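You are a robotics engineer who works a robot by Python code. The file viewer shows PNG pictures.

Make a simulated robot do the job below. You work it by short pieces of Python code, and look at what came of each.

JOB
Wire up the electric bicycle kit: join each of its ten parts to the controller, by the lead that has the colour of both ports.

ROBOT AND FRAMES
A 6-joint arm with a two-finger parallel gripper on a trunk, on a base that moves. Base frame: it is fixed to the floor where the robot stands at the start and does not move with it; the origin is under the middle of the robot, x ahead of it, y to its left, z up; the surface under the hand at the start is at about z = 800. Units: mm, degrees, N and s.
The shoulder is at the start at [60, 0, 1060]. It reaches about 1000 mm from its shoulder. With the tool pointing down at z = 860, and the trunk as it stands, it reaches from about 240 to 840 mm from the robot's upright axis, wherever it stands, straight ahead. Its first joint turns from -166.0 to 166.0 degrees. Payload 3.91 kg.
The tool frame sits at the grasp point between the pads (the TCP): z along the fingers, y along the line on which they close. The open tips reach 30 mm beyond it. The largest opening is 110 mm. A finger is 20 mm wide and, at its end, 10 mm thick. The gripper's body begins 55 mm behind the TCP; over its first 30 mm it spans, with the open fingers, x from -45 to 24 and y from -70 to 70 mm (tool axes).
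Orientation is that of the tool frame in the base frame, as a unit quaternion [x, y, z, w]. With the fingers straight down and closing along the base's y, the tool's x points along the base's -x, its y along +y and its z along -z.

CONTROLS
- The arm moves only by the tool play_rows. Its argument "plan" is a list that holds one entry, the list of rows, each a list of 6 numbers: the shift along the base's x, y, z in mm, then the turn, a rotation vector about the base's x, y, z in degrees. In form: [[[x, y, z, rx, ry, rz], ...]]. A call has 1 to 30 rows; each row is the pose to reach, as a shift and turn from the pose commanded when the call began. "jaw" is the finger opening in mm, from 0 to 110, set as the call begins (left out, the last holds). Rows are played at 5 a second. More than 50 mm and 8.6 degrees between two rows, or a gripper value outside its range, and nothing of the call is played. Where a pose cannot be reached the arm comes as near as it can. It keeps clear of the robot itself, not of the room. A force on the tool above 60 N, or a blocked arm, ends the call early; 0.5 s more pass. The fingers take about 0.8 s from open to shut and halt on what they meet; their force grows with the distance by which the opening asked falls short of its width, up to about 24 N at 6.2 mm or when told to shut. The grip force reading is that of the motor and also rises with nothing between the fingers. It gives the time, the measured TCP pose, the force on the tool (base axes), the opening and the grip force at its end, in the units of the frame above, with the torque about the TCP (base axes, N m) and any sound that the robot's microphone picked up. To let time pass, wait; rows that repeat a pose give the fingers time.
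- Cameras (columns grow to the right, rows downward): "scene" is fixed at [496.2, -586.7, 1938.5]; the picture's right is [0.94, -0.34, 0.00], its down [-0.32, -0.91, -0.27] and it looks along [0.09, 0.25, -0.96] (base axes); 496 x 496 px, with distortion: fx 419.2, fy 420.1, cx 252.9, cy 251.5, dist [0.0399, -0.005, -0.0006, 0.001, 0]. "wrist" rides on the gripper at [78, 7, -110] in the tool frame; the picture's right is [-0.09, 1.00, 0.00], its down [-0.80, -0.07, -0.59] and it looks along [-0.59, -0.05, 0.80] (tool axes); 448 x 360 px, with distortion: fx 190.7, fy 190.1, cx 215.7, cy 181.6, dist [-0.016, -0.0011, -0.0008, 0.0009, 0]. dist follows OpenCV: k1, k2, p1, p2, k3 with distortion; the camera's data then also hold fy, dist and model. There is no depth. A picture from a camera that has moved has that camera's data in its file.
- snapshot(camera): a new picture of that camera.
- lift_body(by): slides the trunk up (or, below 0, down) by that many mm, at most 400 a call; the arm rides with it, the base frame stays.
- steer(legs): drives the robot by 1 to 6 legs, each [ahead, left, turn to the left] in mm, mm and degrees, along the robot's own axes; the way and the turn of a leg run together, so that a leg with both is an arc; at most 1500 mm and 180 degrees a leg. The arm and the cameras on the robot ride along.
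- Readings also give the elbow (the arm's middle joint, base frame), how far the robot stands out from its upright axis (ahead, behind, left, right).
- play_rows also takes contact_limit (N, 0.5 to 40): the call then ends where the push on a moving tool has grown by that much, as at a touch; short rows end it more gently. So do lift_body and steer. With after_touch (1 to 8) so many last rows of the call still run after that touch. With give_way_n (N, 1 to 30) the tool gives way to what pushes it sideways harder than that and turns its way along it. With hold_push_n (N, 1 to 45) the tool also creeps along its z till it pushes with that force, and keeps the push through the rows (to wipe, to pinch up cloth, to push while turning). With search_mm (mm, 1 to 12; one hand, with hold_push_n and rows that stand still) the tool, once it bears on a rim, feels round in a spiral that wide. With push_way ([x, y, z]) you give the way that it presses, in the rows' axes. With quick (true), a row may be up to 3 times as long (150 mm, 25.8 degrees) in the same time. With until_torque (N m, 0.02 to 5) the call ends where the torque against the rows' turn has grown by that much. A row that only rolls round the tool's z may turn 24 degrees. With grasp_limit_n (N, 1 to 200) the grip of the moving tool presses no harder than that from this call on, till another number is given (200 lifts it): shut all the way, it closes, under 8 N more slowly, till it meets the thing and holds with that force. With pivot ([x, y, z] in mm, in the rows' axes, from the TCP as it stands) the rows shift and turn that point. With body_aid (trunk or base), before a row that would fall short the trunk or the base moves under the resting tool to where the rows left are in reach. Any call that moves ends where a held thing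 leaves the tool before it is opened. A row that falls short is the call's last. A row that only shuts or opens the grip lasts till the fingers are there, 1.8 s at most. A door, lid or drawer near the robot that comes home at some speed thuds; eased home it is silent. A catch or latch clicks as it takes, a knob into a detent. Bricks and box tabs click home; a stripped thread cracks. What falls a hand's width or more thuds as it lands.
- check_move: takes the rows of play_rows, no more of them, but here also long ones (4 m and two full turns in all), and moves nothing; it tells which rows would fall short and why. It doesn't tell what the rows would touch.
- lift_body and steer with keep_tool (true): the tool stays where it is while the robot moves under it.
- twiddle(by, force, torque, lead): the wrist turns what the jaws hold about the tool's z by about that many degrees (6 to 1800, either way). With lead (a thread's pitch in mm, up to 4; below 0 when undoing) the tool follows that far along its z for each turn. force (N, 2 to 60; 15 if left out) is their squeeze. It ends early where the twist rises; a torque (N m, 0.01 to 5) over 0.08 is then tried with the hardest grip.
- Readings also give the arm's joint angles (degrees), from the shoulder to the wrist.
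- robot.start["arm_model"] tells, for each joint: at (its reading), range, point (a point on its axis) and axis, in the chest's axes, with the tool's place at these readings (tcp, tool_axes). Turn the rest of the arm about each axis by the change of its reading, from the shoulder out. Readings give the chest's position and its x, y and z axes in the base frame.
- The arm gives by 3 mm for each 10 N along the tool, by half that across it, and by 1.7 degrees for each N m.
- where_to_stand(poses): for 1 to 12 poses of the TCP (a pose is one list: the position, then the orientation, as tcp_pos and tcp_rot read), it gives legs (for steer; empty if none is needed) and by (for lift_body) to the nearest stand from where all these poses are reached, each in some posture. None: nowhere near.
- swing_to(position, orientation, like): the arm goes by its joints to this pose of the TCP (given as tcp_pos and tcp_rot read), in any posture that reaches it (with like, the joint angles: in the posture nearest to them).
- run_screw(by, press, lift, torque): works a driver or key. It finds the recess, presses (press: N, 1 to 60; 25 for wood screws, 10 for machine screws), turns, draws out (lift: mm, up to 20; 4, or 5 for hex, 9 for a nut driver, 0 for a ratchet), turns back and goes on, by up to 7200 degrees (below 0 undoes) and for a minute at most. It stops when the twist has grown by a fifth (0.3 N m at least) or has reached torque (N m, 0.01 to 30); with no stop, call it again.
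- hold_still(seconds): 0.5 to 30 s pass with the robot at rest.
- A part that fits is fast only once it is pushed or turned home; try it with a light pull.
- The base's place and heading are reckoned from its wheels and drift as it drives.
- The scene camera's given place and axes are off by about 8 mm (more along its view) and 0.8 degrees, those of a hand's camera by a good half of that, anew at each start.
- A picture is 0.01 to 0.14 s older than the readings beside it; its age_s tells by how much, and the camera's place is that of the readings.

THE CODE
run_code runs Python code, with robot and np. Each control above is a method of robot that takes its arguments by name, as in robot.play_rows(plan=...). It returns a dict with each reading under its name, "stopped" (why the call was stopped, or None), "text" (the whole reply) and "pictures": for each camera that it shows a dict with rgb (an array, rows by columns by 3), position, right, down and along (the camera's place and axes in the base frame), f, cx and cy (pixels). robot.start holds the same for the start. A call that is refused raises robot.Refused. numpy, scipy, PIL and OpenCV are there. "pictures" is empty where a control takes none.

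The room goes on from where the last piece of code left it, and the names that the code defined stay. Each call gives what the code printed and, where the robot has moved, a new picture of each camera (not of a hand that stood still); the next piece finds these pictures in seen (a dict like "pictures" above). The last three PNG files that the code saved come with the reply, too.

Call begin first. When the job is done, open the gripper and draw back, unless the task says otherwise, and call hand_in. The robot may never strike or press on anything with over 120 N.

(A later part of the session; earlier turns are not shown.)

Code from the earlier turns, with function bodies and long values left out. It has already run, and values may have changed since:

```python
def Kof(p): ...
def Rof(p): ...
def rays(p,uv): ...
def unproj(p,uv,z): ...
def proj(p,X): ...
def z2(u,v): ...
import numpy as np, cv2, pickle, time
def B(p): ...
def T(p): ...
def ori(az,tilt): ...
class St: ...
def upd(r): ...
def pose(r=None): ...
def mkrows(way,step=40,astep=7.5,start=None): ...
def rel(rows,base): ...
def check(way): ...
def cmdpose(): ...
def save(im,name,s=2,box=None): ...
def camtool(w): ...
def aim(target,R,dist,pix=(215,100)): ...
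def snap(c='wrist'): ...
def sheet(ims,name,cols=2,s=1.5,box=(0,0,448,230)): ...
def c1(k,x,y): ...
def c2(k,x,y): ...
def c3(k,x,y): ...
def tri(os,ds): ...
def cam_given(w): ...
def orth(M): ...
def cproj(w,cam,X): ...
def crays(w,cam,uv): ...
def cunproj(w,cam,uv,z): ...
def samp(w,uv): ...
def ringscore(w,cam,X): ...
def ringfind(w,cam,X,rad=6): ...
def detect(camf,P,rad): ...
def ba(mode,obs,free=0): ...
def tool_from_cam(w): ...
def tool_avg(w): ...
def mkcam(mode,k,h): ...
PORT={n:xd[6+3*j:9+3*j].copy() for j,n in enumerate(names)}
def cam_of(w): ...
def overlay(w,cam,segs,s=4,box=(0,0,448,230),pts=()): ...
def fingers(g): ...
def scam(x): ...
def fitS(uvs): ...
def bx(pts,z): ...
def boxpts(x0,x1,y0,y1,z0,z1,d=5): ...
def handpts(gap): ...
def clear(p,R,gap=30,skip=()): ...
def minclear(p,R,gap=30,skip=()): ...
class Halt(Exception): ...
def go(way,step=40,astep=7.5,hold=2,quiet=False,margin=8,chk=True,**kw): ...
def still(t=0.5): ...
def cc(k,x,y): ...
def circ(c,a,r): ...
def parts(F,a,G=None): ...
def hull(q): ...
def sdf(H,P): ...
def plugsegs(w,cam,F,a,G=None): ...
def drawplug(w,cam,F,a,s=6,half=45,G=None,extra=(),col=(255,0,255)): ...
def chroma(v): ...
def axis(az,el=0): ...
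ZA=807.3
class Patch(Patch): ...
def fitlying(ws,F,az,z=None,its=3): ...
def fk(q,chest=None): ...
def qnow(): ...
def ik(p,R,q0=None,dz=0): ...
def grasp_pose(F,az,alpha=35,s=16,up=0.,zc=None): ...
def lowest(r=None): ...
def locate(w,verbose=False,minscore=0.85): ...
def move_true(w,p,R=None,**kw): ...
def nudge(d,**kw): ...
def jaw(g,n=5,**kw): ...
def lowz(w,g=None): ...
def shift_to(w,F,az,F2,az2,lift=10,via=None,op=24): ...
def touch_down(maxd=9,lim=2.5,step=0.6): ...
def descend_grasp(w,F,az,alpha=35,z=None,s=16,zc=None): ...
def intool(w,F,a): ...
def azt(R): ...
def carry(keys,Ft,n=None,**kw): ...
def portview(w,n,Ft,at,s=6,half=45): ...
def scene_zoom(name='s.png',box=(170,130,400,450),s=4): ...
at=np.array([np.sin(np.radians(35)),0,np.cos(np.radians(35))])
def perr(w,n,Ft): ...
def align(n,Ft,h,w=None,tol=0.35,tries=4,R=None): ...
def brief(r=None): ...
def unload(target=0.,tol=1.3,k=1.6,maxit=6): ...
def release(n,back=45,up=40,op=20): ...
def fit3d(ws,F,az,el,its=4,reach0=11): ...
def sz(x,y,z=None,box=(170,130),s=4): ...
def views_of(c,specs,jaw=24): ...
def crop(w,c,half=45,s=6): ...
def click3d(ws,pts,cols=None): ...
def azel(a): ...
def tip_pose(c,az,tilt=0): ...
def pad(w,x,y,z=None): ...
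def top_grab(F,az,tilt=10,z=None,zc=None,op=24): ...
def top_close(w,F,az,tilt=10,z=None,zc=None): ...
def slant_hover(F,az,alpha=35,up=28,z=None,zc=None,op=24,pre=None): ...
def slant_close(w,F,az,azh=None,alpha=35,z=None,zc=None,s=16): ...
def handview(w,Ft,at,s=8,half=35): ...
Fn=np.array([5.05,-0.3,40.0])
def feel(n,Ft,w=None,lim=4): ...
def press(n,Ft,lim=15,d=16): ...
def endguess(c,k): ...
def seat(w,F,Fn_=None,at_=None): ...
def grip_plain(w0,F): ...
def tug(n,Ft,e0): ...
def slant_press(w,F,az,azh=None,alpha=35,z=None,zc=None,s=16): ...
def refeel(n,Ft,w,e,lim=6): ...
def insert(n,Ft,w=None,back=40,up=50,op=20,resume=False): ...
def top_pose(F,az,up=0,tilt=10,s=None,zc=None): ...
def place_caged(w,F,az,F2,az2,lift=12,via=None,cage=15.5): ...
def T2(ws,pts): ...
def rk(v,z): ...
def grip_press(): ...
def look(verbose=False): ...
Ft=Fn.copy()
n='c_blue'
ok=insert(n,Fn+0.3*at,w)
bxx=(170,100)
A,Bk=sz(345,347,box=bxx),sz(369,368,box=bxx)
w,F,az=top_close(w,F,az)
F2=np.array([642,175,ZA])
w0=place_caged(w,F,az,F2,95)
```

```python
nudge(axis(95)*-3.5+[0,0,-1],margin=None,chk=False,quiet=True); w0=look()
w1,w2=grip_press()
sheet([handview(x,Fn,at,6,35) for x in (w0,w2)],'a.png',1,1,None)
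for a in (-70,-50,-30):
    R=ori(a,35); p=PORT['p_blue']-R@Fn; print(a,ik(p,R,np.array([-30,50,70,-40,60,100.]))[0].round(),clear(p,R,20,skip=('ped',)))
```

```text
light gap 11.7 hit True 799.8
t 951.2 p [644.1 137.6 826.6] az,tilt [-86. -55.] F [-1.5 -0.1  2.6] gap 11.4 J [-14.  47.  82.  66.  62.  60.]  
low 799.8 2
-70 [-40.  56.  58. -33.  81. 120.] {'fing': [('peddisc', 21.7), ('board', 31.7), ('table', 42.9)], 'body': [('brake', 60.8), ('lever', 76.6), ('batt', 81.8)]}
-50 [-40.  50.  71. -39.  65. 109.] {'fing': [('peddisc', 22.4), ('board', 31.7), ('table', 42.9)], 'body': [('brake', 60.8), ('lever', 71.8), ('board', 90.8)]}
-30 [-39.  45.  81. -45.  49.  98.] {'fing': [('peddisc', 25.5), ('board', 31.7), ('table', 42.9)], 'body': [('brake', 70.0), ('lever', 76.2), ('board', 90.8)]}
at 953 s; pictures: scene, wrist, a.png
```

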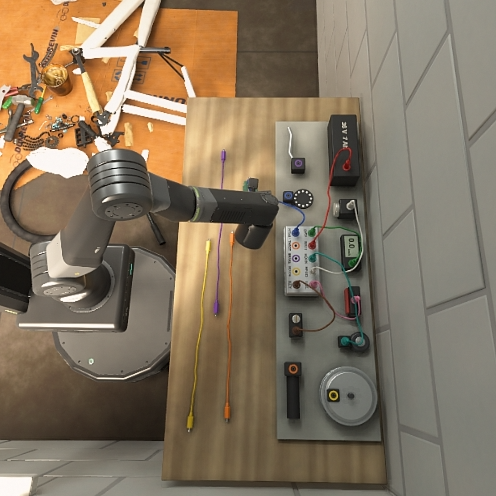

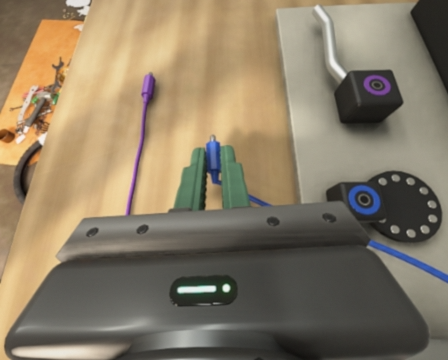

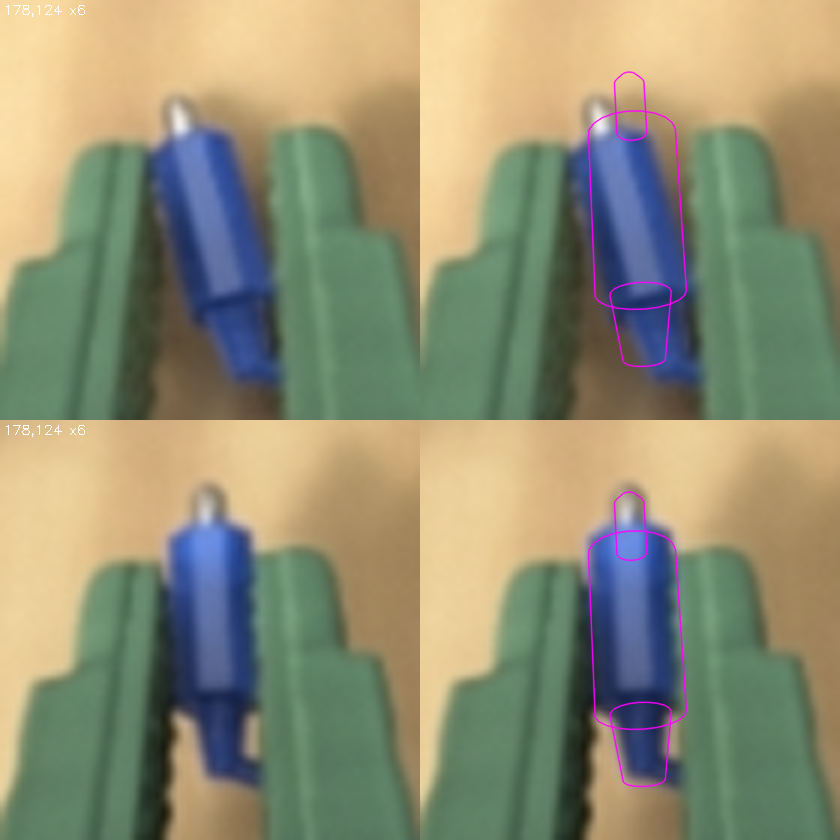

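```python
Ft=Fn+1.3*at; n='p_blue'
carry([((648,165,885),None,-45),((690,155,925),-70,0),((740,140,920),-55,30),(PORT[n]+[-3,5,50],-50,35),(PORT[n]+[0,0,22],-50,35)],Ft,step=15,margin=6)
w=look(True); print(perr(w,n,Ft))
save(portview(w,n,Ft,at),'a.png',1); scene_zoom(box=(170,100,400,420));
```

```text
t 957.8 p [739.9 136.8 898.2] az,tilt [-50.  35.] F [-0.4  0.7  0.3] gap 11.4 J [-40.  48.  70. -38.  67. 107.]  
rings ['p_purple', 'p_blue'] (array([ 0.55, -0.8 , -0.47, -0.06,  0.01,  0.04]), np.float64(0.07))
[-0.22 -1.35 21.62]
at 958 s; pictures: scene, wrist, a.png, s.png
```

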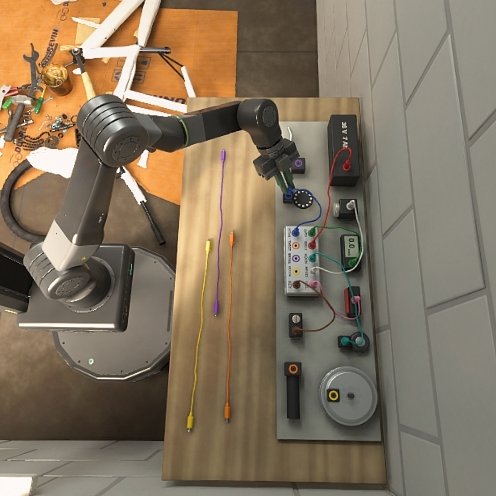

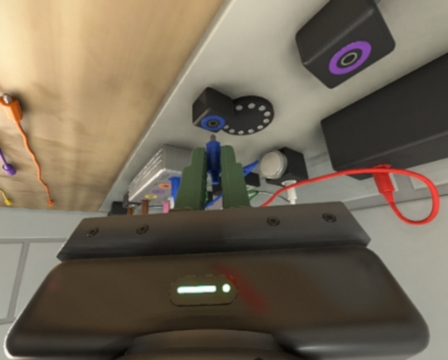

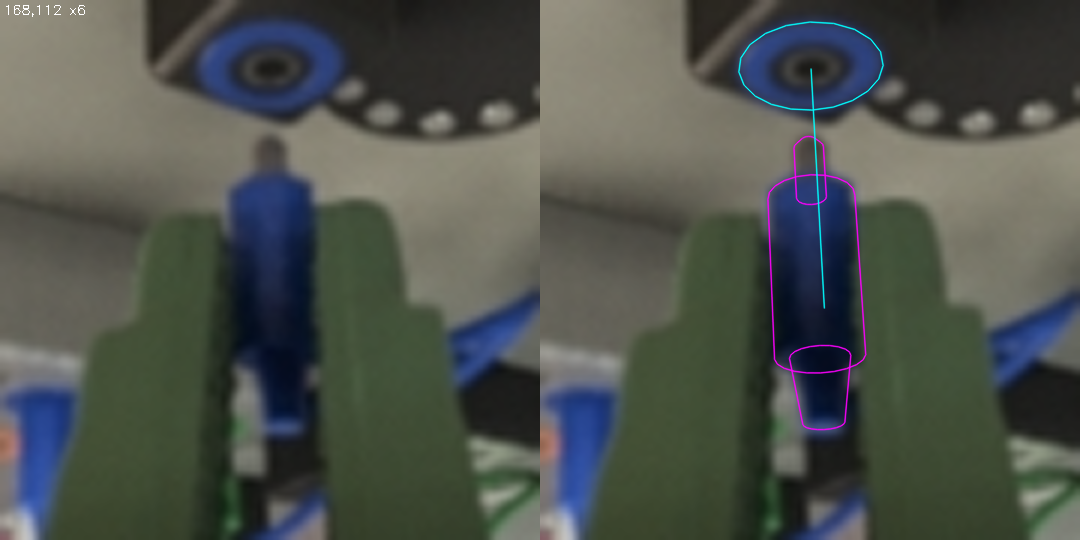

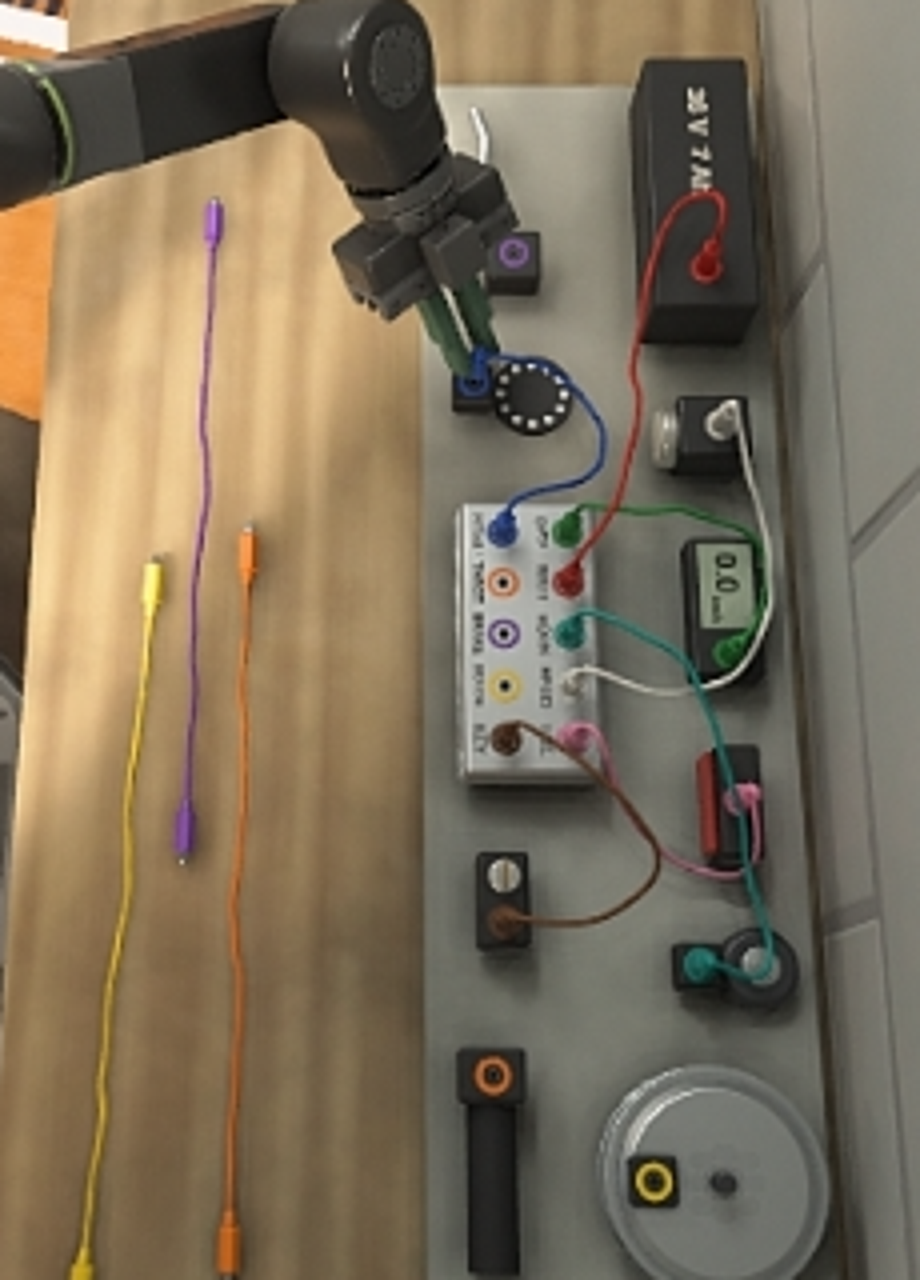

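```python
ok=insert(n,Ft,w,back=35,up=70)
if ok:
    import shutil; shutil.copy('a.png','b.png')
    F,az=endguess('yellow',0)
    w,F,az=slant_hover(F,az,op=21,pre=[((620,80,980),ori(-70,0)),((540,-30,920),ori(-90,-45))])
```

```text
aligned [ 0.7  -0.34 12.81] 1 rings
t 963.9 p [739.7 136.9 882.3] az,tilt [-50.  35.] F [ 0.  -0.6 -0.7] gap 11.4 J [-40.  50.  70. -38.  66. 108.] STOP 
felt [-0.46 -0.14  7.57] 1
t 968.1 p [741.6 138.  875.8] az,tilt [-50.  35.] F [-2.8  0.3  2.8] gap 11.4 J [-40.  50.  70. -39.  65. 109.] STOP snap
pressed [ 0.12 -0.01 -0.23] 1 snap
pull stop True F [-0.   0.4 -0.6] rose by 0.24 
t 974.5 p [728.4 153.1 972.9] az,tilt [-50.  35.] F [0.5 0.4 0.9] gap 20.6 J [-42.  44.  64. -36.  76. 102.]  
p_blue OK
hover [529.45 -12.48 807.3 ] 83.3 0.165 0 {'fing': [('table', 0.8), ('board', 166.1), ('ctrl', 185.1)], 'body': [('table', 22.6), ('board', 133.1), ('ctrl', 148.9)]}
t 979.0 p [527.5 -41.6 857.7] az,tilt [-93. -55.] F [-0.3 -0.7 -0.8] gap 20.6 J [  9.  33. 104.  61.  69.  47.]
at 979 s; pictures: scene, wrist, b.png, a.png
```

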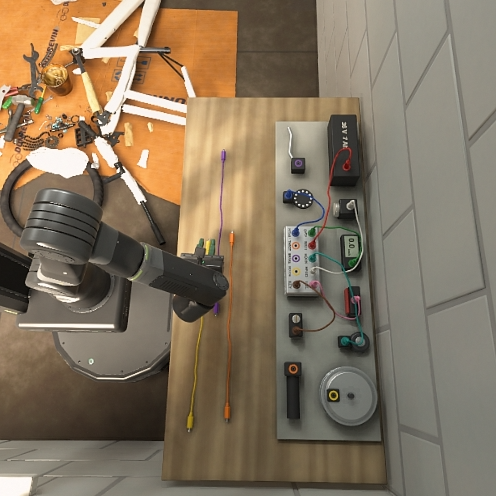

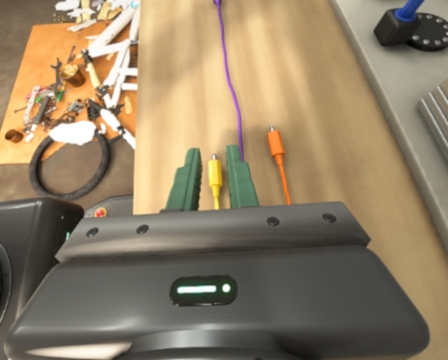

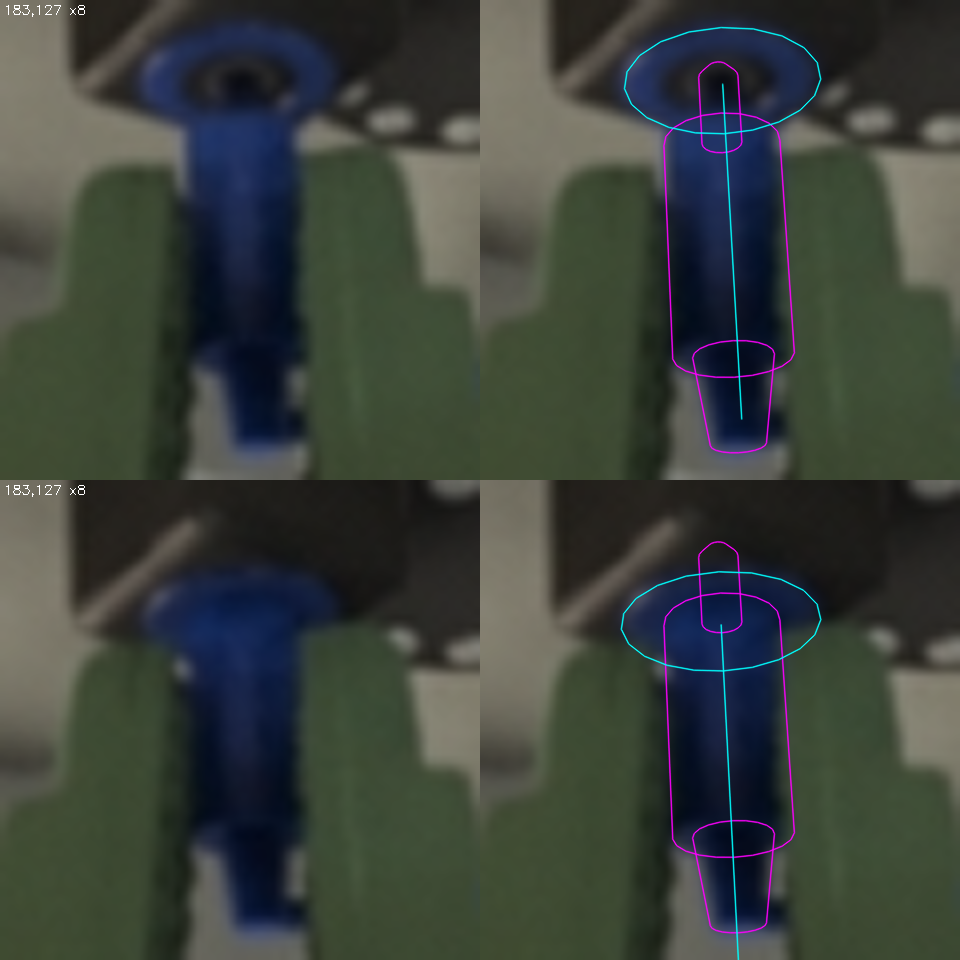

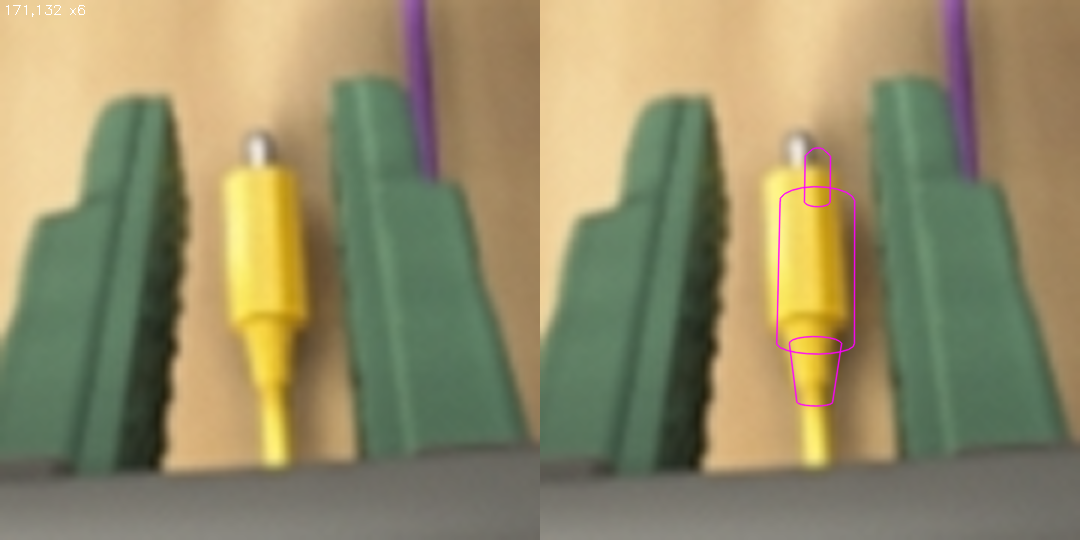

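```python
w=look(True)
F=np.array([527,-9,ZA]); az=88
save(w,'b.png',2)
save(drawplug(w,w['cam'],F,axis(az)),'a.png',1)
scene_zoom('s.png')
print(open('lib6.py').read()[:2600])
pt=Patch(w,w['cam'],F,axis(az)); print(pt.cf,pt.cb)
```

```text
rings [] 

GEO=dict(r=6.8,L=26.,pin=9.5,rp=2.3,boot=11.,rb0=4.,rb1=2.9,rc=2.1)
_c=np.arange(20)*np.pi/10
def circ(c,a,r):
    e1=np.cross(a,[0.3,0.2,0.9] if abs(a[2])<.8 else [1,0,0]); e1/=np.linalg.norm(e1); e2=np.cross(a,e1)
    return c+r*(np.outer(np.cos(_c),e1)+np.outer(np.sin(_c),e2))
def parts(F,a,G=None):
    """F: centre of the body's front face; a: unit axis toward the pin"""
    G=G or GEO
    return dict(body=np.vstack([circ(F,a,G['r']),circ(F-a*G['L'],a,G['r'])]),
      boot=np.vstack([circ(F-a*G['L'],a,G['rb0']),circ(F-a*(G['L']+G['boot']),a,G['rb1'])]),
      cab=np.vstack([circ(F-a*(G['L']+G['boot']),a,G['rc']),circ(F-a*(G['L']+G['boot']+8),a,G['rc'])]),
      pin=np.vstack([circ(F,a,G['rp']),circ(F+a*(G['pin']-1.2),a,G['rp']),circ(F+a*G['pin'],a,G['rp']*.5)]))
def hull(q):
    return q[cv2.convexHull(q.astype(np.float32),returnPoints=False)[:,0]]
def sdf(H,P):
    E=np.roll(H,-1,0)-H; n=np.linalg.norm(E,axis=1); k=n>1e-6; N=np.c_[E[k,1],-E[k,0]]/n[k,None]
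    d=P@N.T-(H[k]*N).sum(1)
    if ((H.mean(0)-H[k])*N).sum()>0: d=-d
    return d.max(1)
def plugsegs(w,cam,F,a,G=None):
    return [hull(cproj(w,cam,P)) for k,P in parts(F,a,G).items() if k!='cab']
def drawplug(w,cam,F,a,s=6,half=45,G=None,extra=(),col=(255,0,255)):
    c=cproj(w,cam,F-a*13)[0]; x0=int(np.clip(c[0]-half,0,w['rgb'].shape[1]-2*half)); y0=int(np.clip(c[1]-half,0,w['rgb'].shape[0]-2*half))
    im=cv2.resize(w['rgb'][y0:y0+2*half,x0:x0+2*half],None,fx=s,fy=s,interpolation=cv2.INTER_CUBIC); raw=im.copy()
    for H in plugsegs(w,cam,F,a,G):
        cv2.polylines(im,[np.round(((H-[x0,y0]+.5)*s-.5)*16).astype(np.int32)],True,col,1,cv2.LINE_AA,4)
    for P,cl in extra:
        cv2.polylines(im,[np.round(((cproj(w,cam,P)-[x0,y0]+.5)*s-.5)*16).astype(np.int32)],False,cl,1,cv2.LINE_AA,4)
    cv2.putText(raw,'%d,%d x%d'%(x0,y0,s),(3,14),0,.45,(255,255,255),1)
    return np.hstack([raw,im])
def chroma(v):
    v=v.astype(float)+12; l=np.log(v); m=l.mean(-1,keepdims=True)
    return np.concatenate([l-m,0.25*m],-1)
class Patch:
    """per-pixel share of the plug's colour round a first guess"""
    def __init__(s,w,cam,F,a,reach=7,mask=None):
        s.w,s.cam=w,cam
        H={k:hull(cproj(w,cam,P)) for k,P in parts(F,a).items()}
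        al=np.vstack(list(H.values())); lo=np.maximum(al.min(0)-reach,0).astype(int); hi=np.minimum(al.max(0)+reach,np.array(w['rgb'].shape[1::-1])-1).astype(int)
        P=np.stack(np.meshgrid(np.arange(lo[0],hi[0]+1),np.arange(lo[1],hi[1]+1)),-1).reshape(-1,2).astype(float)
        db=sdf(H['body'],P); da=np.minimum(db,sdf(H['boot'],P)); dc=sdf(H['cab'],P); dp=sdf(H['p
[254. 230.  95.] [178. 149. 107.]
at 979 s; pictures: b.png, a.png, s.png
```

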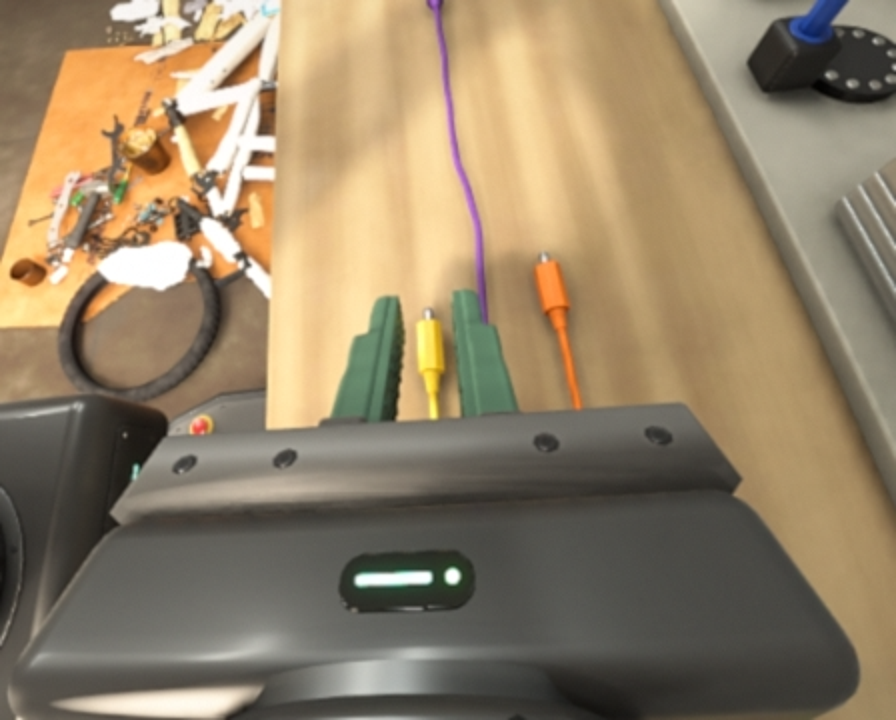

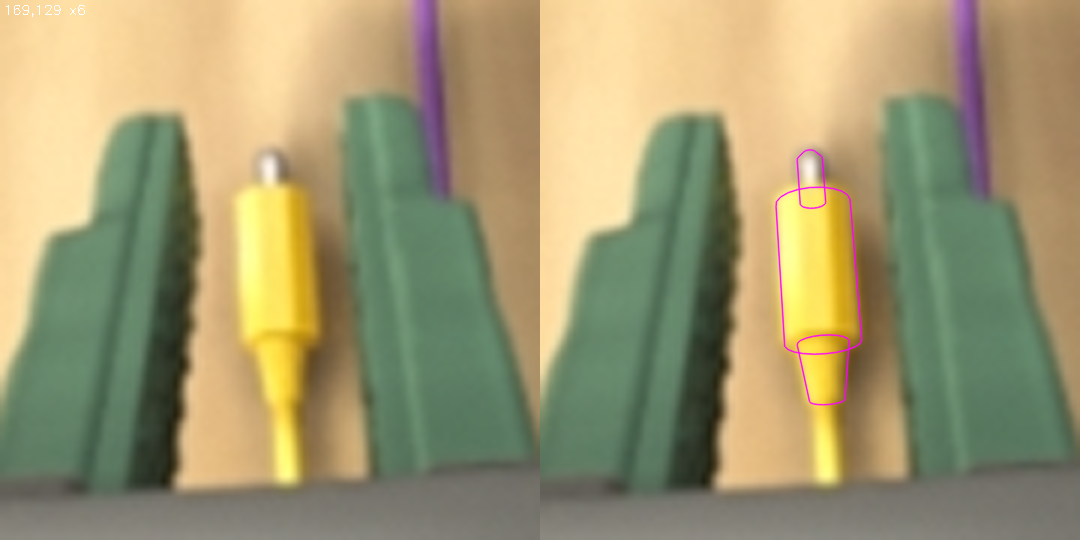

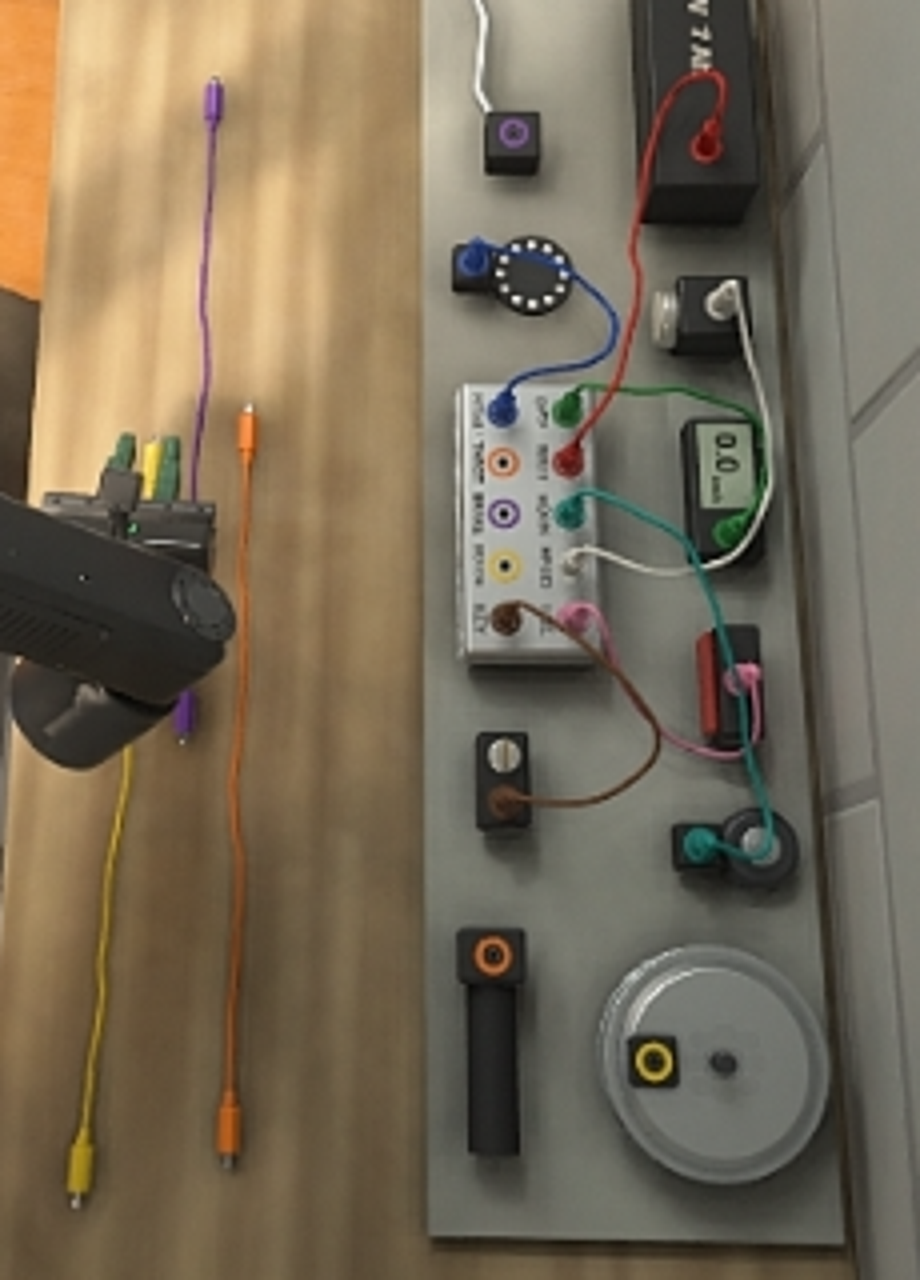

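```python
PatchOld=Patch
FEAT=None
class Patch(PatchOld):
    def __init__(s,w,cam,F,a,reach=7,mask=None):
        PatchOld.__init__(s,w,cam,F,a,reach,mask)
        if FEAT is not None:
            V=w['rgb'][s.P[:,1].astype(int),s.P[:,0].astype(int)].astype(float)
            s.al=np.clip(FEAT(V),0,1)
FY=lambda V:(V[:,1]-V[:,2]-58)/55.
FO=lambda V:((V[:,0]-V[:,1])/np.maximum(V[:,0],60)-0.2)/0.27
FEAT=FY
print(w['rgb'][175,205:226].astype(int).T)
F2,az2,e=fitlying(w,F,az); print(F2,az2,e)
a=drawplug(w,w['cam'],F2,axis(az2))
FEAT=FO
Fo,azo,e=fitlying(w,np.array([595,17,ZA]),90); print(Fo,azo,e)
b=drawplug(w,w['cam'],Fo,axis(azo))
FEAT=FY
save(np.vstack([a,b]),'a.png',1)
```

```text
[[213 211 213 229 255 255 255 254 252 254 255 255 246 220 209 199 161 121 109 110 112]
 [175 174 180 203 243 254 254 244 234 230 229 225 206 175 162 156 124  91  84  86  90]
 [124 120 117 123 143 140 132 116 103  97  95  85  60  28  25  41  42  39  48  56  60]]
[526.92  -8.74 807.3 ] 86.63350570393416 0.06964847596070332
[592.25  14.73 807.3 ] 90.67820803783738 0.15105015114884335
at 979 s; pictures: a.png
```

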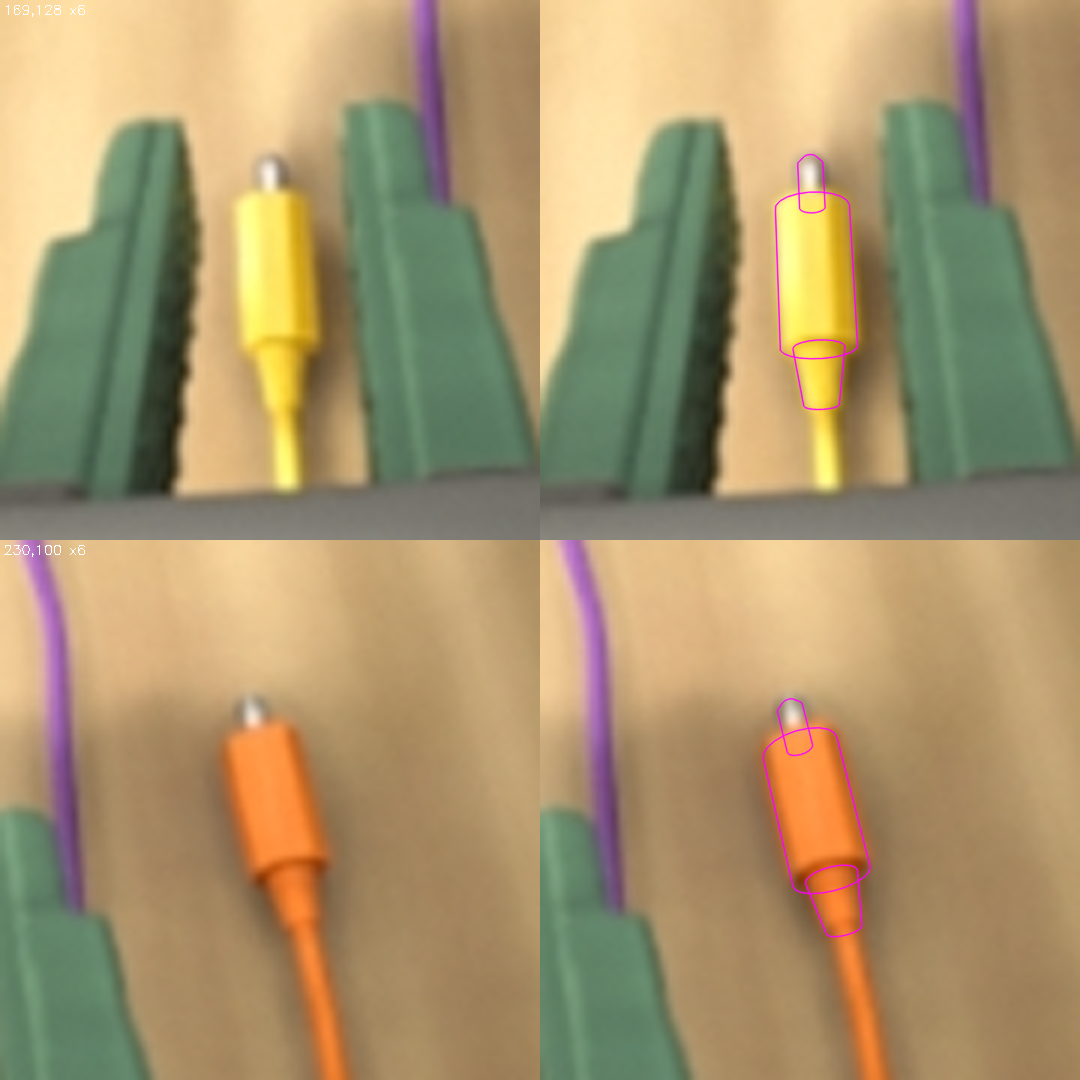

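```python
F,az=F2,az2
w0,F,az=slant_press(w,F,az)
save(np.vstack([drawplug(w0,w0['cam'],F,axis(az)),handview(w0,Fn,at,6,45)]) if handview(w0,Fn,at,6,45).shape[1]==1080 else handview(w0,Fn,at,6,45),'a.png',1)
```

```text
{'fing': [('table', 0.8), ('board', 165.1), ('ctrl', 184.6)], 'body': [('table', 22.6), ('board', 130.1), ('ctrl', 146.7)]}
pre [528.08  -8.42 807.3 ] 87.0 0.091 corr [ 0.1  0.5 -5.7] 0
low 803.87 F [526.99  -8.83 807.3 ] 87.3 0 in tool (array([ 1.49, -0.5 , 40.49]), array([ 0.57, -0.01,  0.82])) force [0.3, 0.1, -0.2]
at 982 s; pictures: scene, wrist, a.png
```

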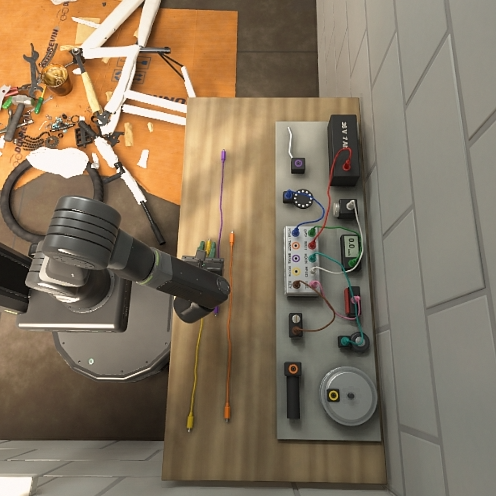

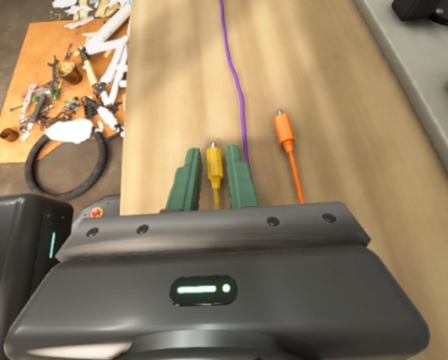

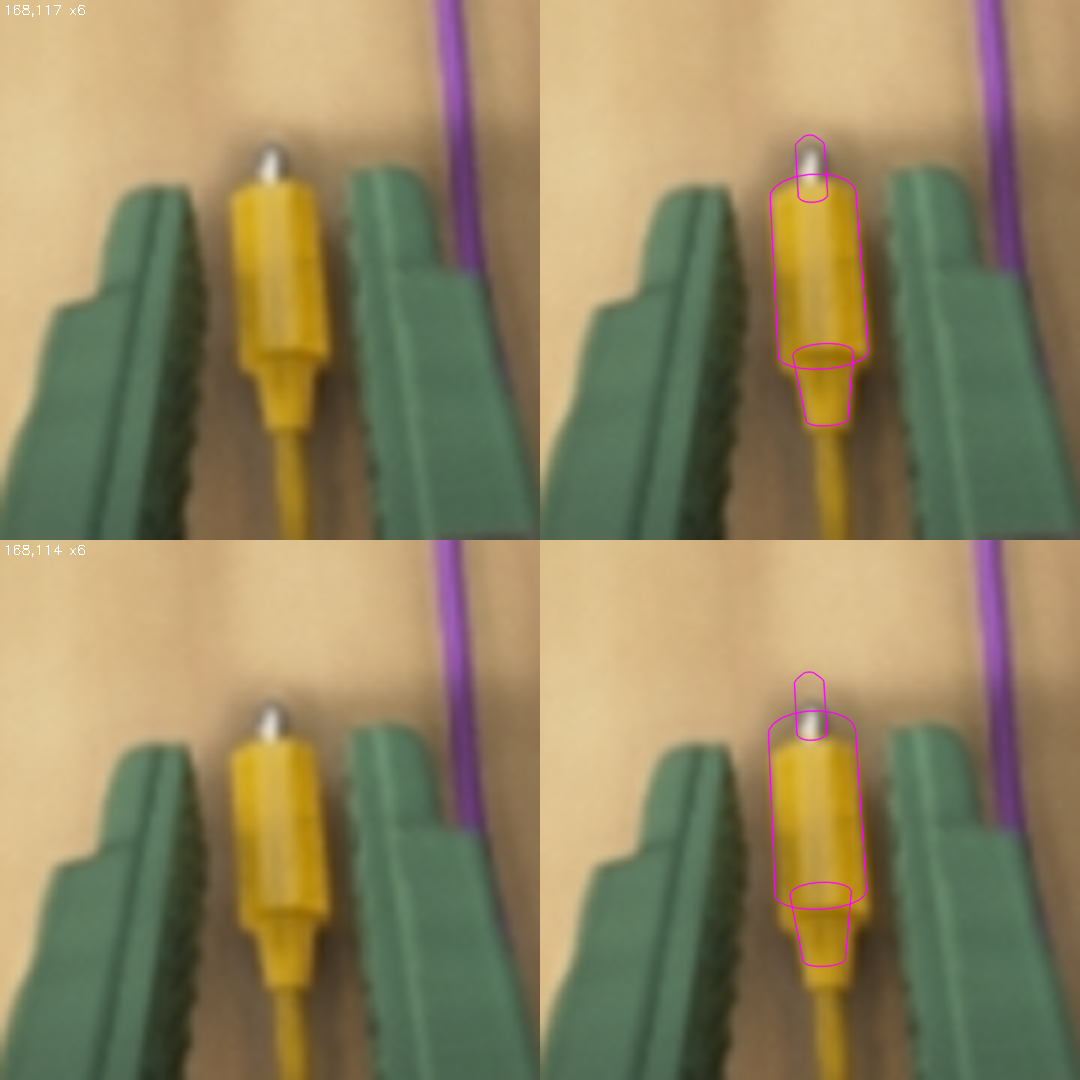

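```python
w1,w2=grip_press()
save(np.vstack([handview(w1,Fn,at,6,35),handview(w2,Fn,at,6,35)]),'a.png',1); brief()
```

```text
light gap 11.6 hit True 802.7
again True 800.7
t 990.5 p [526.4 -42.  825.7] az,tilt [-93. -55.] F [ 0.6 -1.2  1.7] gap 11.6 J [  9.  38. 105.  63.  67.  41.]  
low 800.7 0
t 991.8 p [527.3 -42.6 851.3] az,tilt [-93. -55.] F [-0.5  0.2  0. ] gap 11.6 J [  9.  34. 104.  61.  69.  46.]
at 992 s; pictures: scene, wrist, a.png
```

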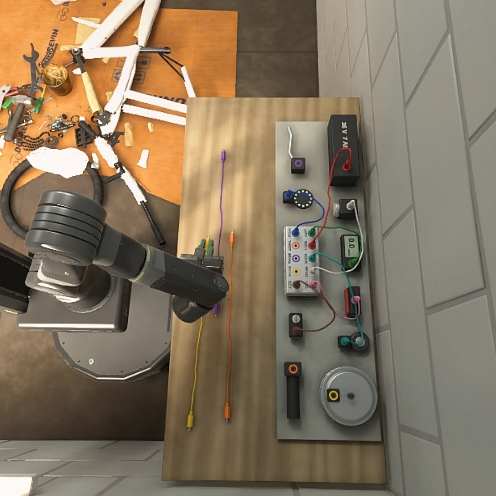

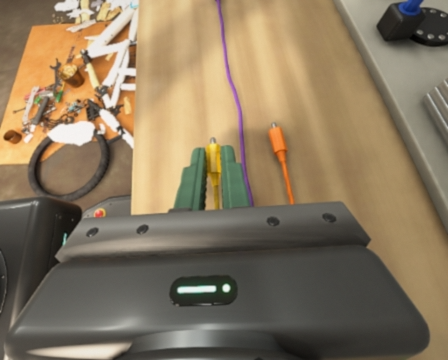

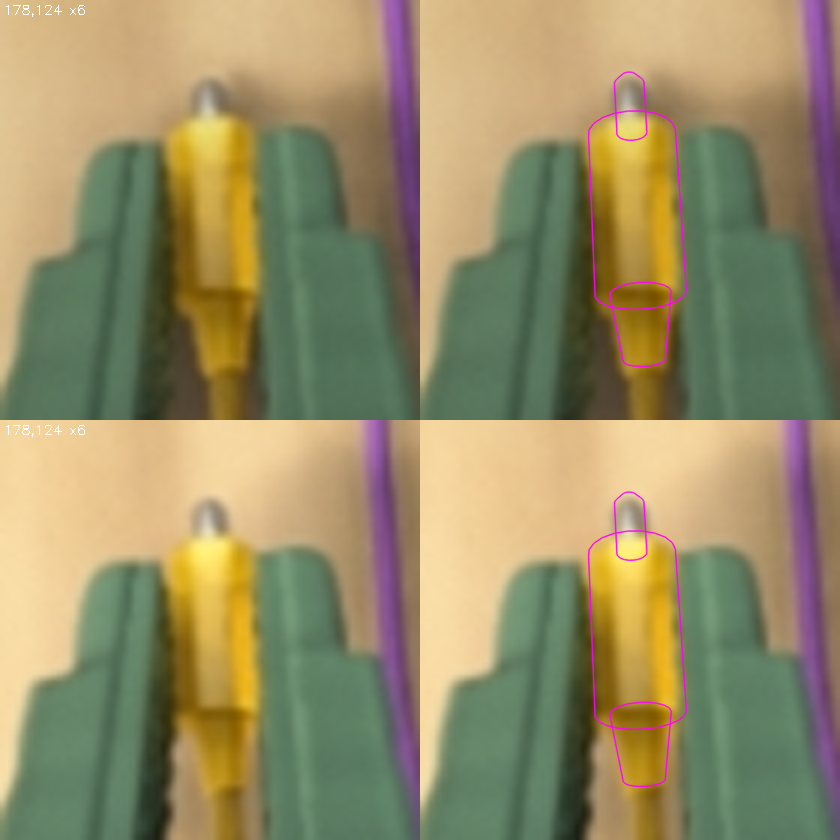

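```python
Ft=Fn-1.0*at
carry([((527,-60,900),-93,-45),((530,-200,1060),-80,-10),((535,-340,1220),-60,20)],Ft,step=20)
still(1); scene_zoom('s.png',box=(130,200,400,496),s=4)
```

```text
t 997.9 p [ 527.6 -331.6 1256.9] az,tilt [-60.  20.] F [0.4 0.9 0.5] gap 11.6 J [ 14.   7.  62. -14.  96.  42.]
at 999 s; pictures: scene, wrist, s.png
```

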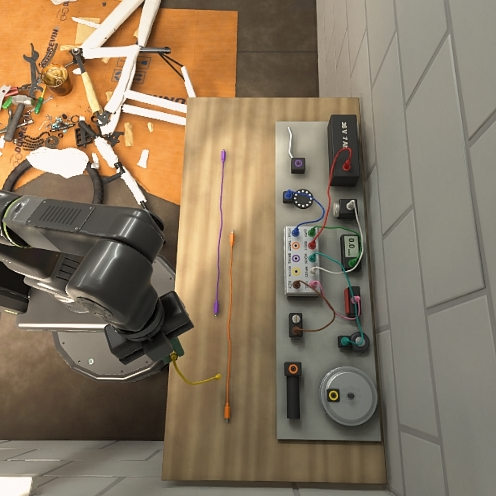

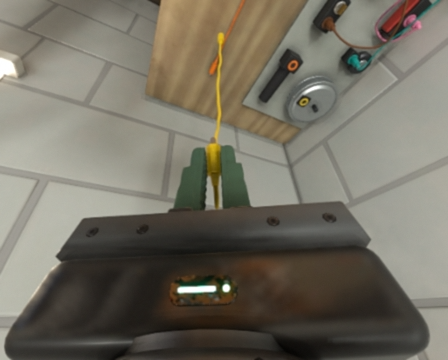

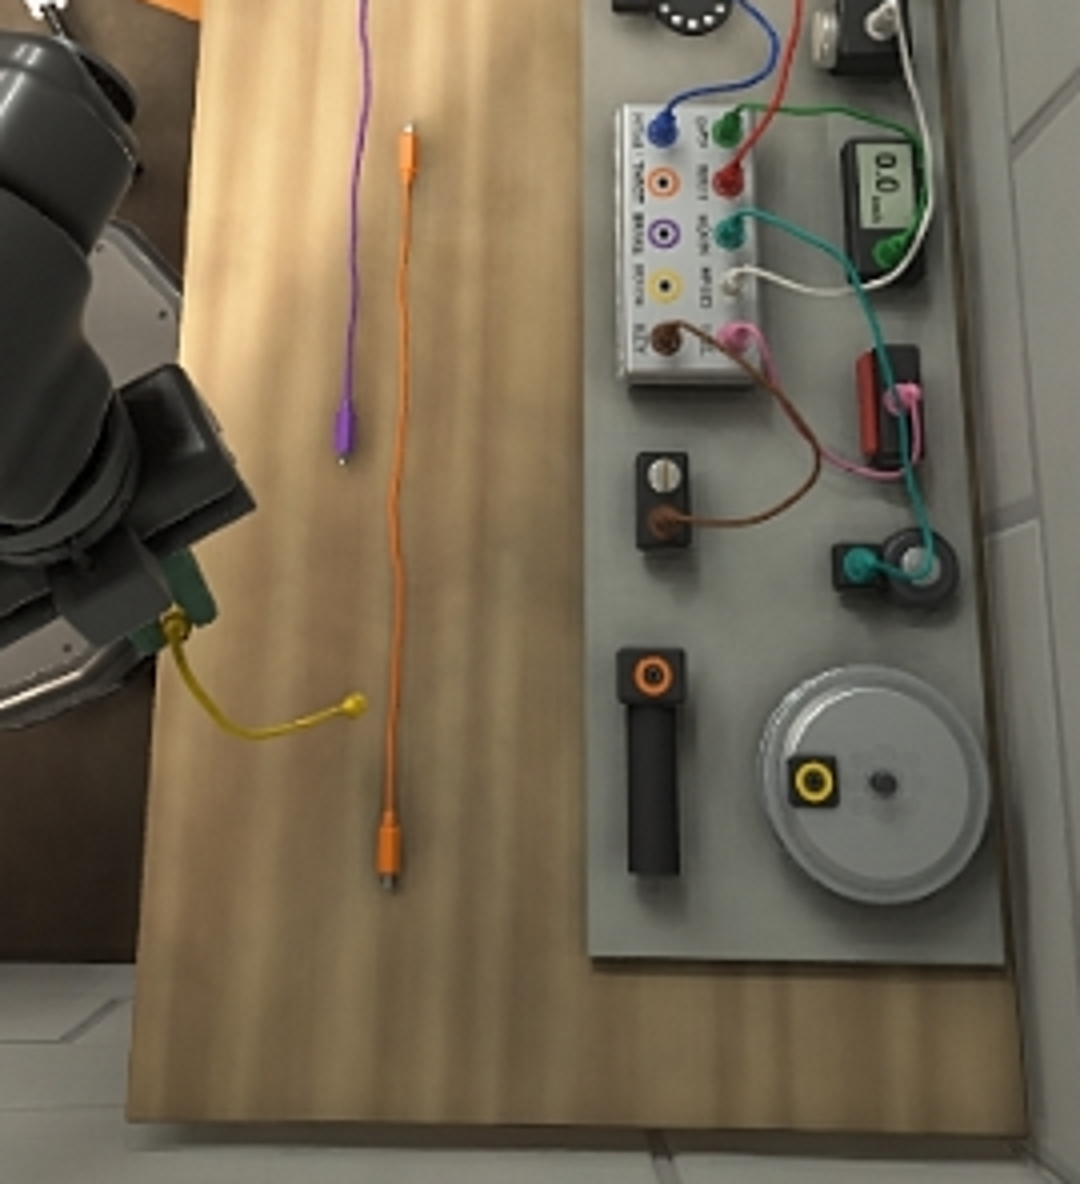

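```python
w=look(True)
def tri2(w,wp,sp,box=(170,130)):
    o1=w['cam'][0]; d1=crays(w,w['cam'],[wp])[0]
    a=sz(*sp,z=800,box=box); b=sz(*sp,z=1200,box=box)
    return tri([o1,b],[d1,(a-b)/np.linalg.norm(a-b)])
print(tri2(w,(221,37),(353,705),(130,200)))
save(w,'b.png',3,(150,0,300,180))
```

```text
rings ['p_yellow', 'p_orange'] (array([ 0.15, -0.  ,  0.25, -0.03, -0.15,  0.02]), np.float64(0.11))
(array([ 574.79, -372.46,  854.86]), [np.float64(0.4597517061106306), np.float64(0.45975170611045935)])
at 1001 s; pictures: b.png
```

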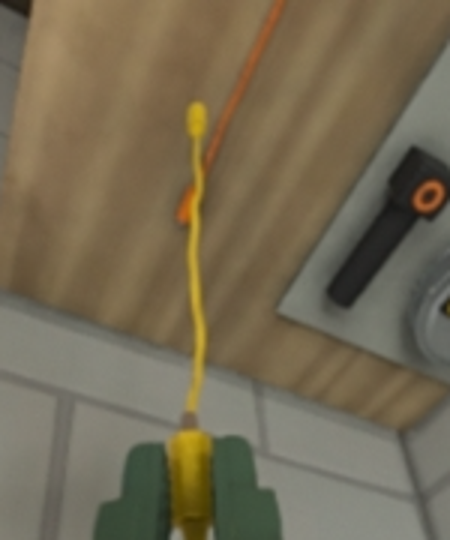

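```python
n='c_yellow'
for a in (-30,-22,-15,-8,0):
    R=ori(a,35); p=PORT[n]-R@Ft
    print(a,clear(p,R,20,skip=(n,)) if True else '', ik(p,R)[0].round(0))
carry([((612,-378,1220),-60,20),((615,-362,1183),-60,20),((630,-290,1110),-55,25),((670,-200,1020),-40,32)],Ft,step=18)
still(.5); scene_zoom('s.png',box=(130,200,400,496),s=4)
```

```text
-30 {'fing': [('ctrl', 4.2), ('plug_c_brown', 8.6), ('plug_c_white', 22.2)], 'body': [('plug_c_blue', 31.2), ('plug_c_red', 58.3), ('plug_c_green', 60.9)]} [-15.  37.  94. -50.  32.  85.]
-22 {'fing': [('ctrl', 4.2), ('plug_c_brown', 8.3), ('plug_c_white', 24.9)], 'body': [('plug_c_blue', 40.3), ('plug_c_brown', 62.7), ('ctrl', 63.6)]} [-14.  36.  96. -49.  26.  77.]
-15 {'fing': [('ctrl', 4.2), ('plug_c_brown', 8.3), ('plug_c_white', 27.2)], 'body': [('plug_c_blue', 48.4), ('plug_c_brown', 60.7), ('ctrl', 65.5)]} [-12.  36.  97. -46.  22.  67.]
-8 {'fing': [('ctrl', 4.2), ('plug_c_brown', 5.8), ('plug_c_white', 29.0)], 'body': [('plug_c_blue', 56.0), ('plug_c_brown', 58.6), ('ctrl', 68.8)]} [-11.  35.  97. -38.  18.  52.]
0 {'fing': [('plug_c_brown', 2.5), ('ctrl', 4.2), ('plug_c_white', 30.5)], 'body': [('plug_c_brown', 56.3), ('plug_c_blue', 63.9), ('ctrl', 73.5)]} [-10.  35.  95. -20.  17.  28.]
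t 1006.2 p [ 657.1 -186.4 1056.4] az,tilt [-40.  32.] F [ 0.7  0.4 -0.1] gap 11.6 J [ -9.  15.  92. -30.  54.  62.]
at 1007 s; pictures: scene, wrist, s.png
```

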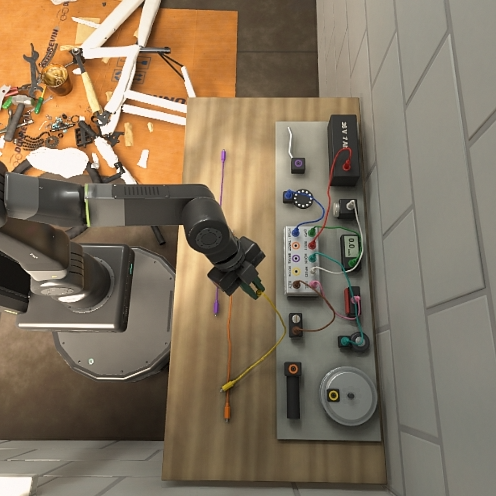

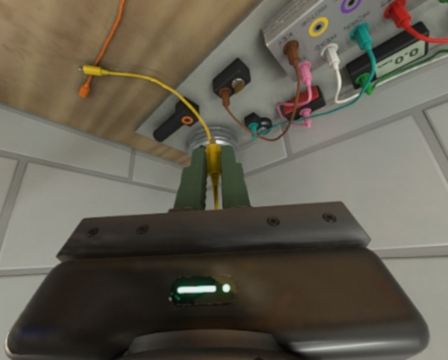

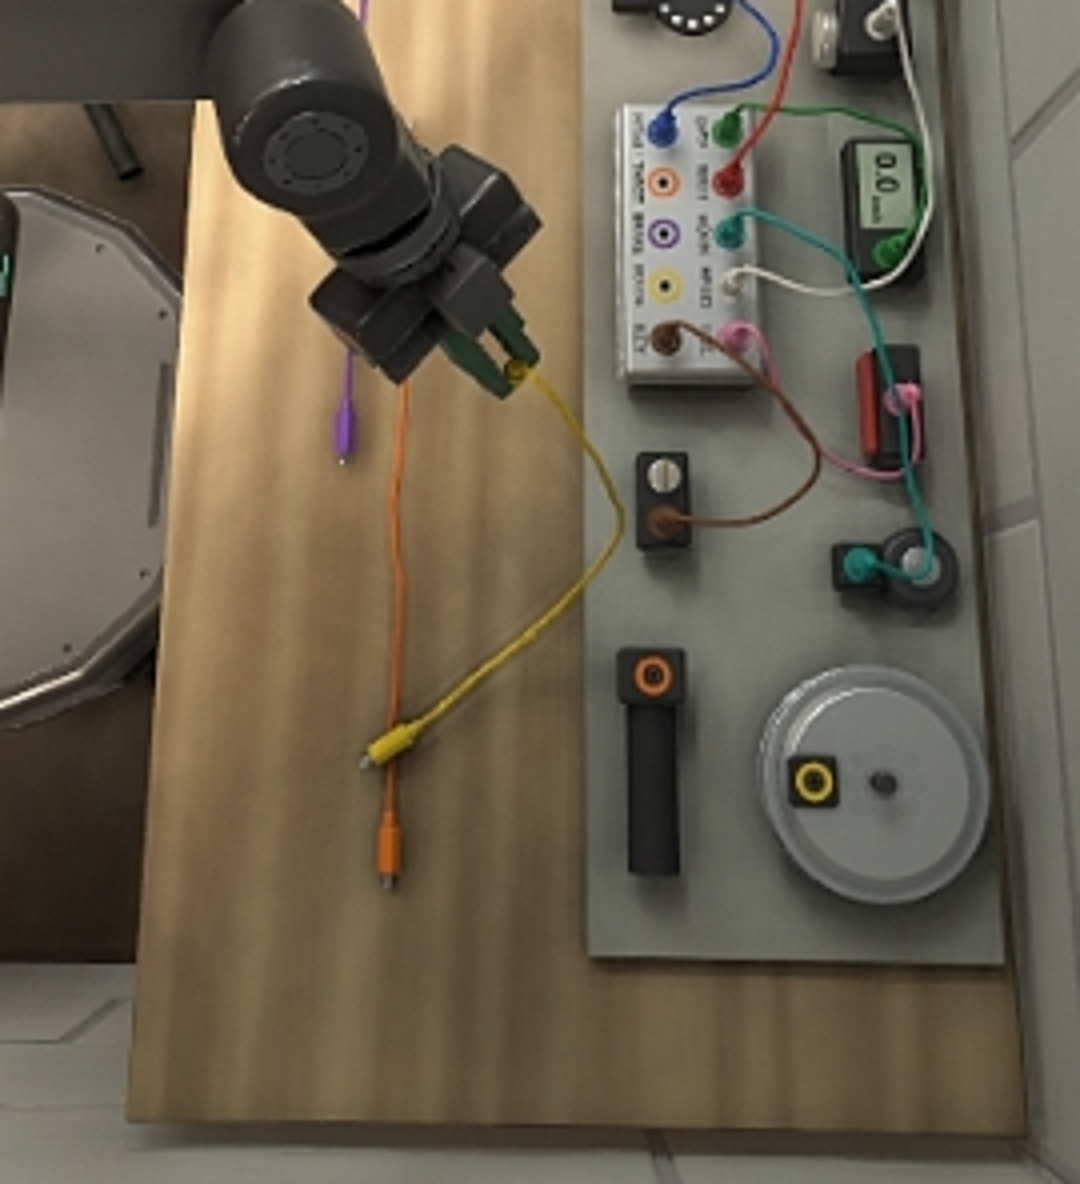

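```python
carry([((725,-90,1010),-35,35),((765,-60,990),-25,35)],Ft,step=15)
still(.5); scene_zoom('s.png',box=(130,200,400,496),s=4)
```

```text
t 1010.4 p [ 750.9  -54.8 1023.1] az,tilt [-25.  35.] F [-1.  -0.2  0.2] gap 11.6 J [-20.  27.  82. -32.  49.  62.]
at 1011 s; pictures: scene, wrist, s.png
```

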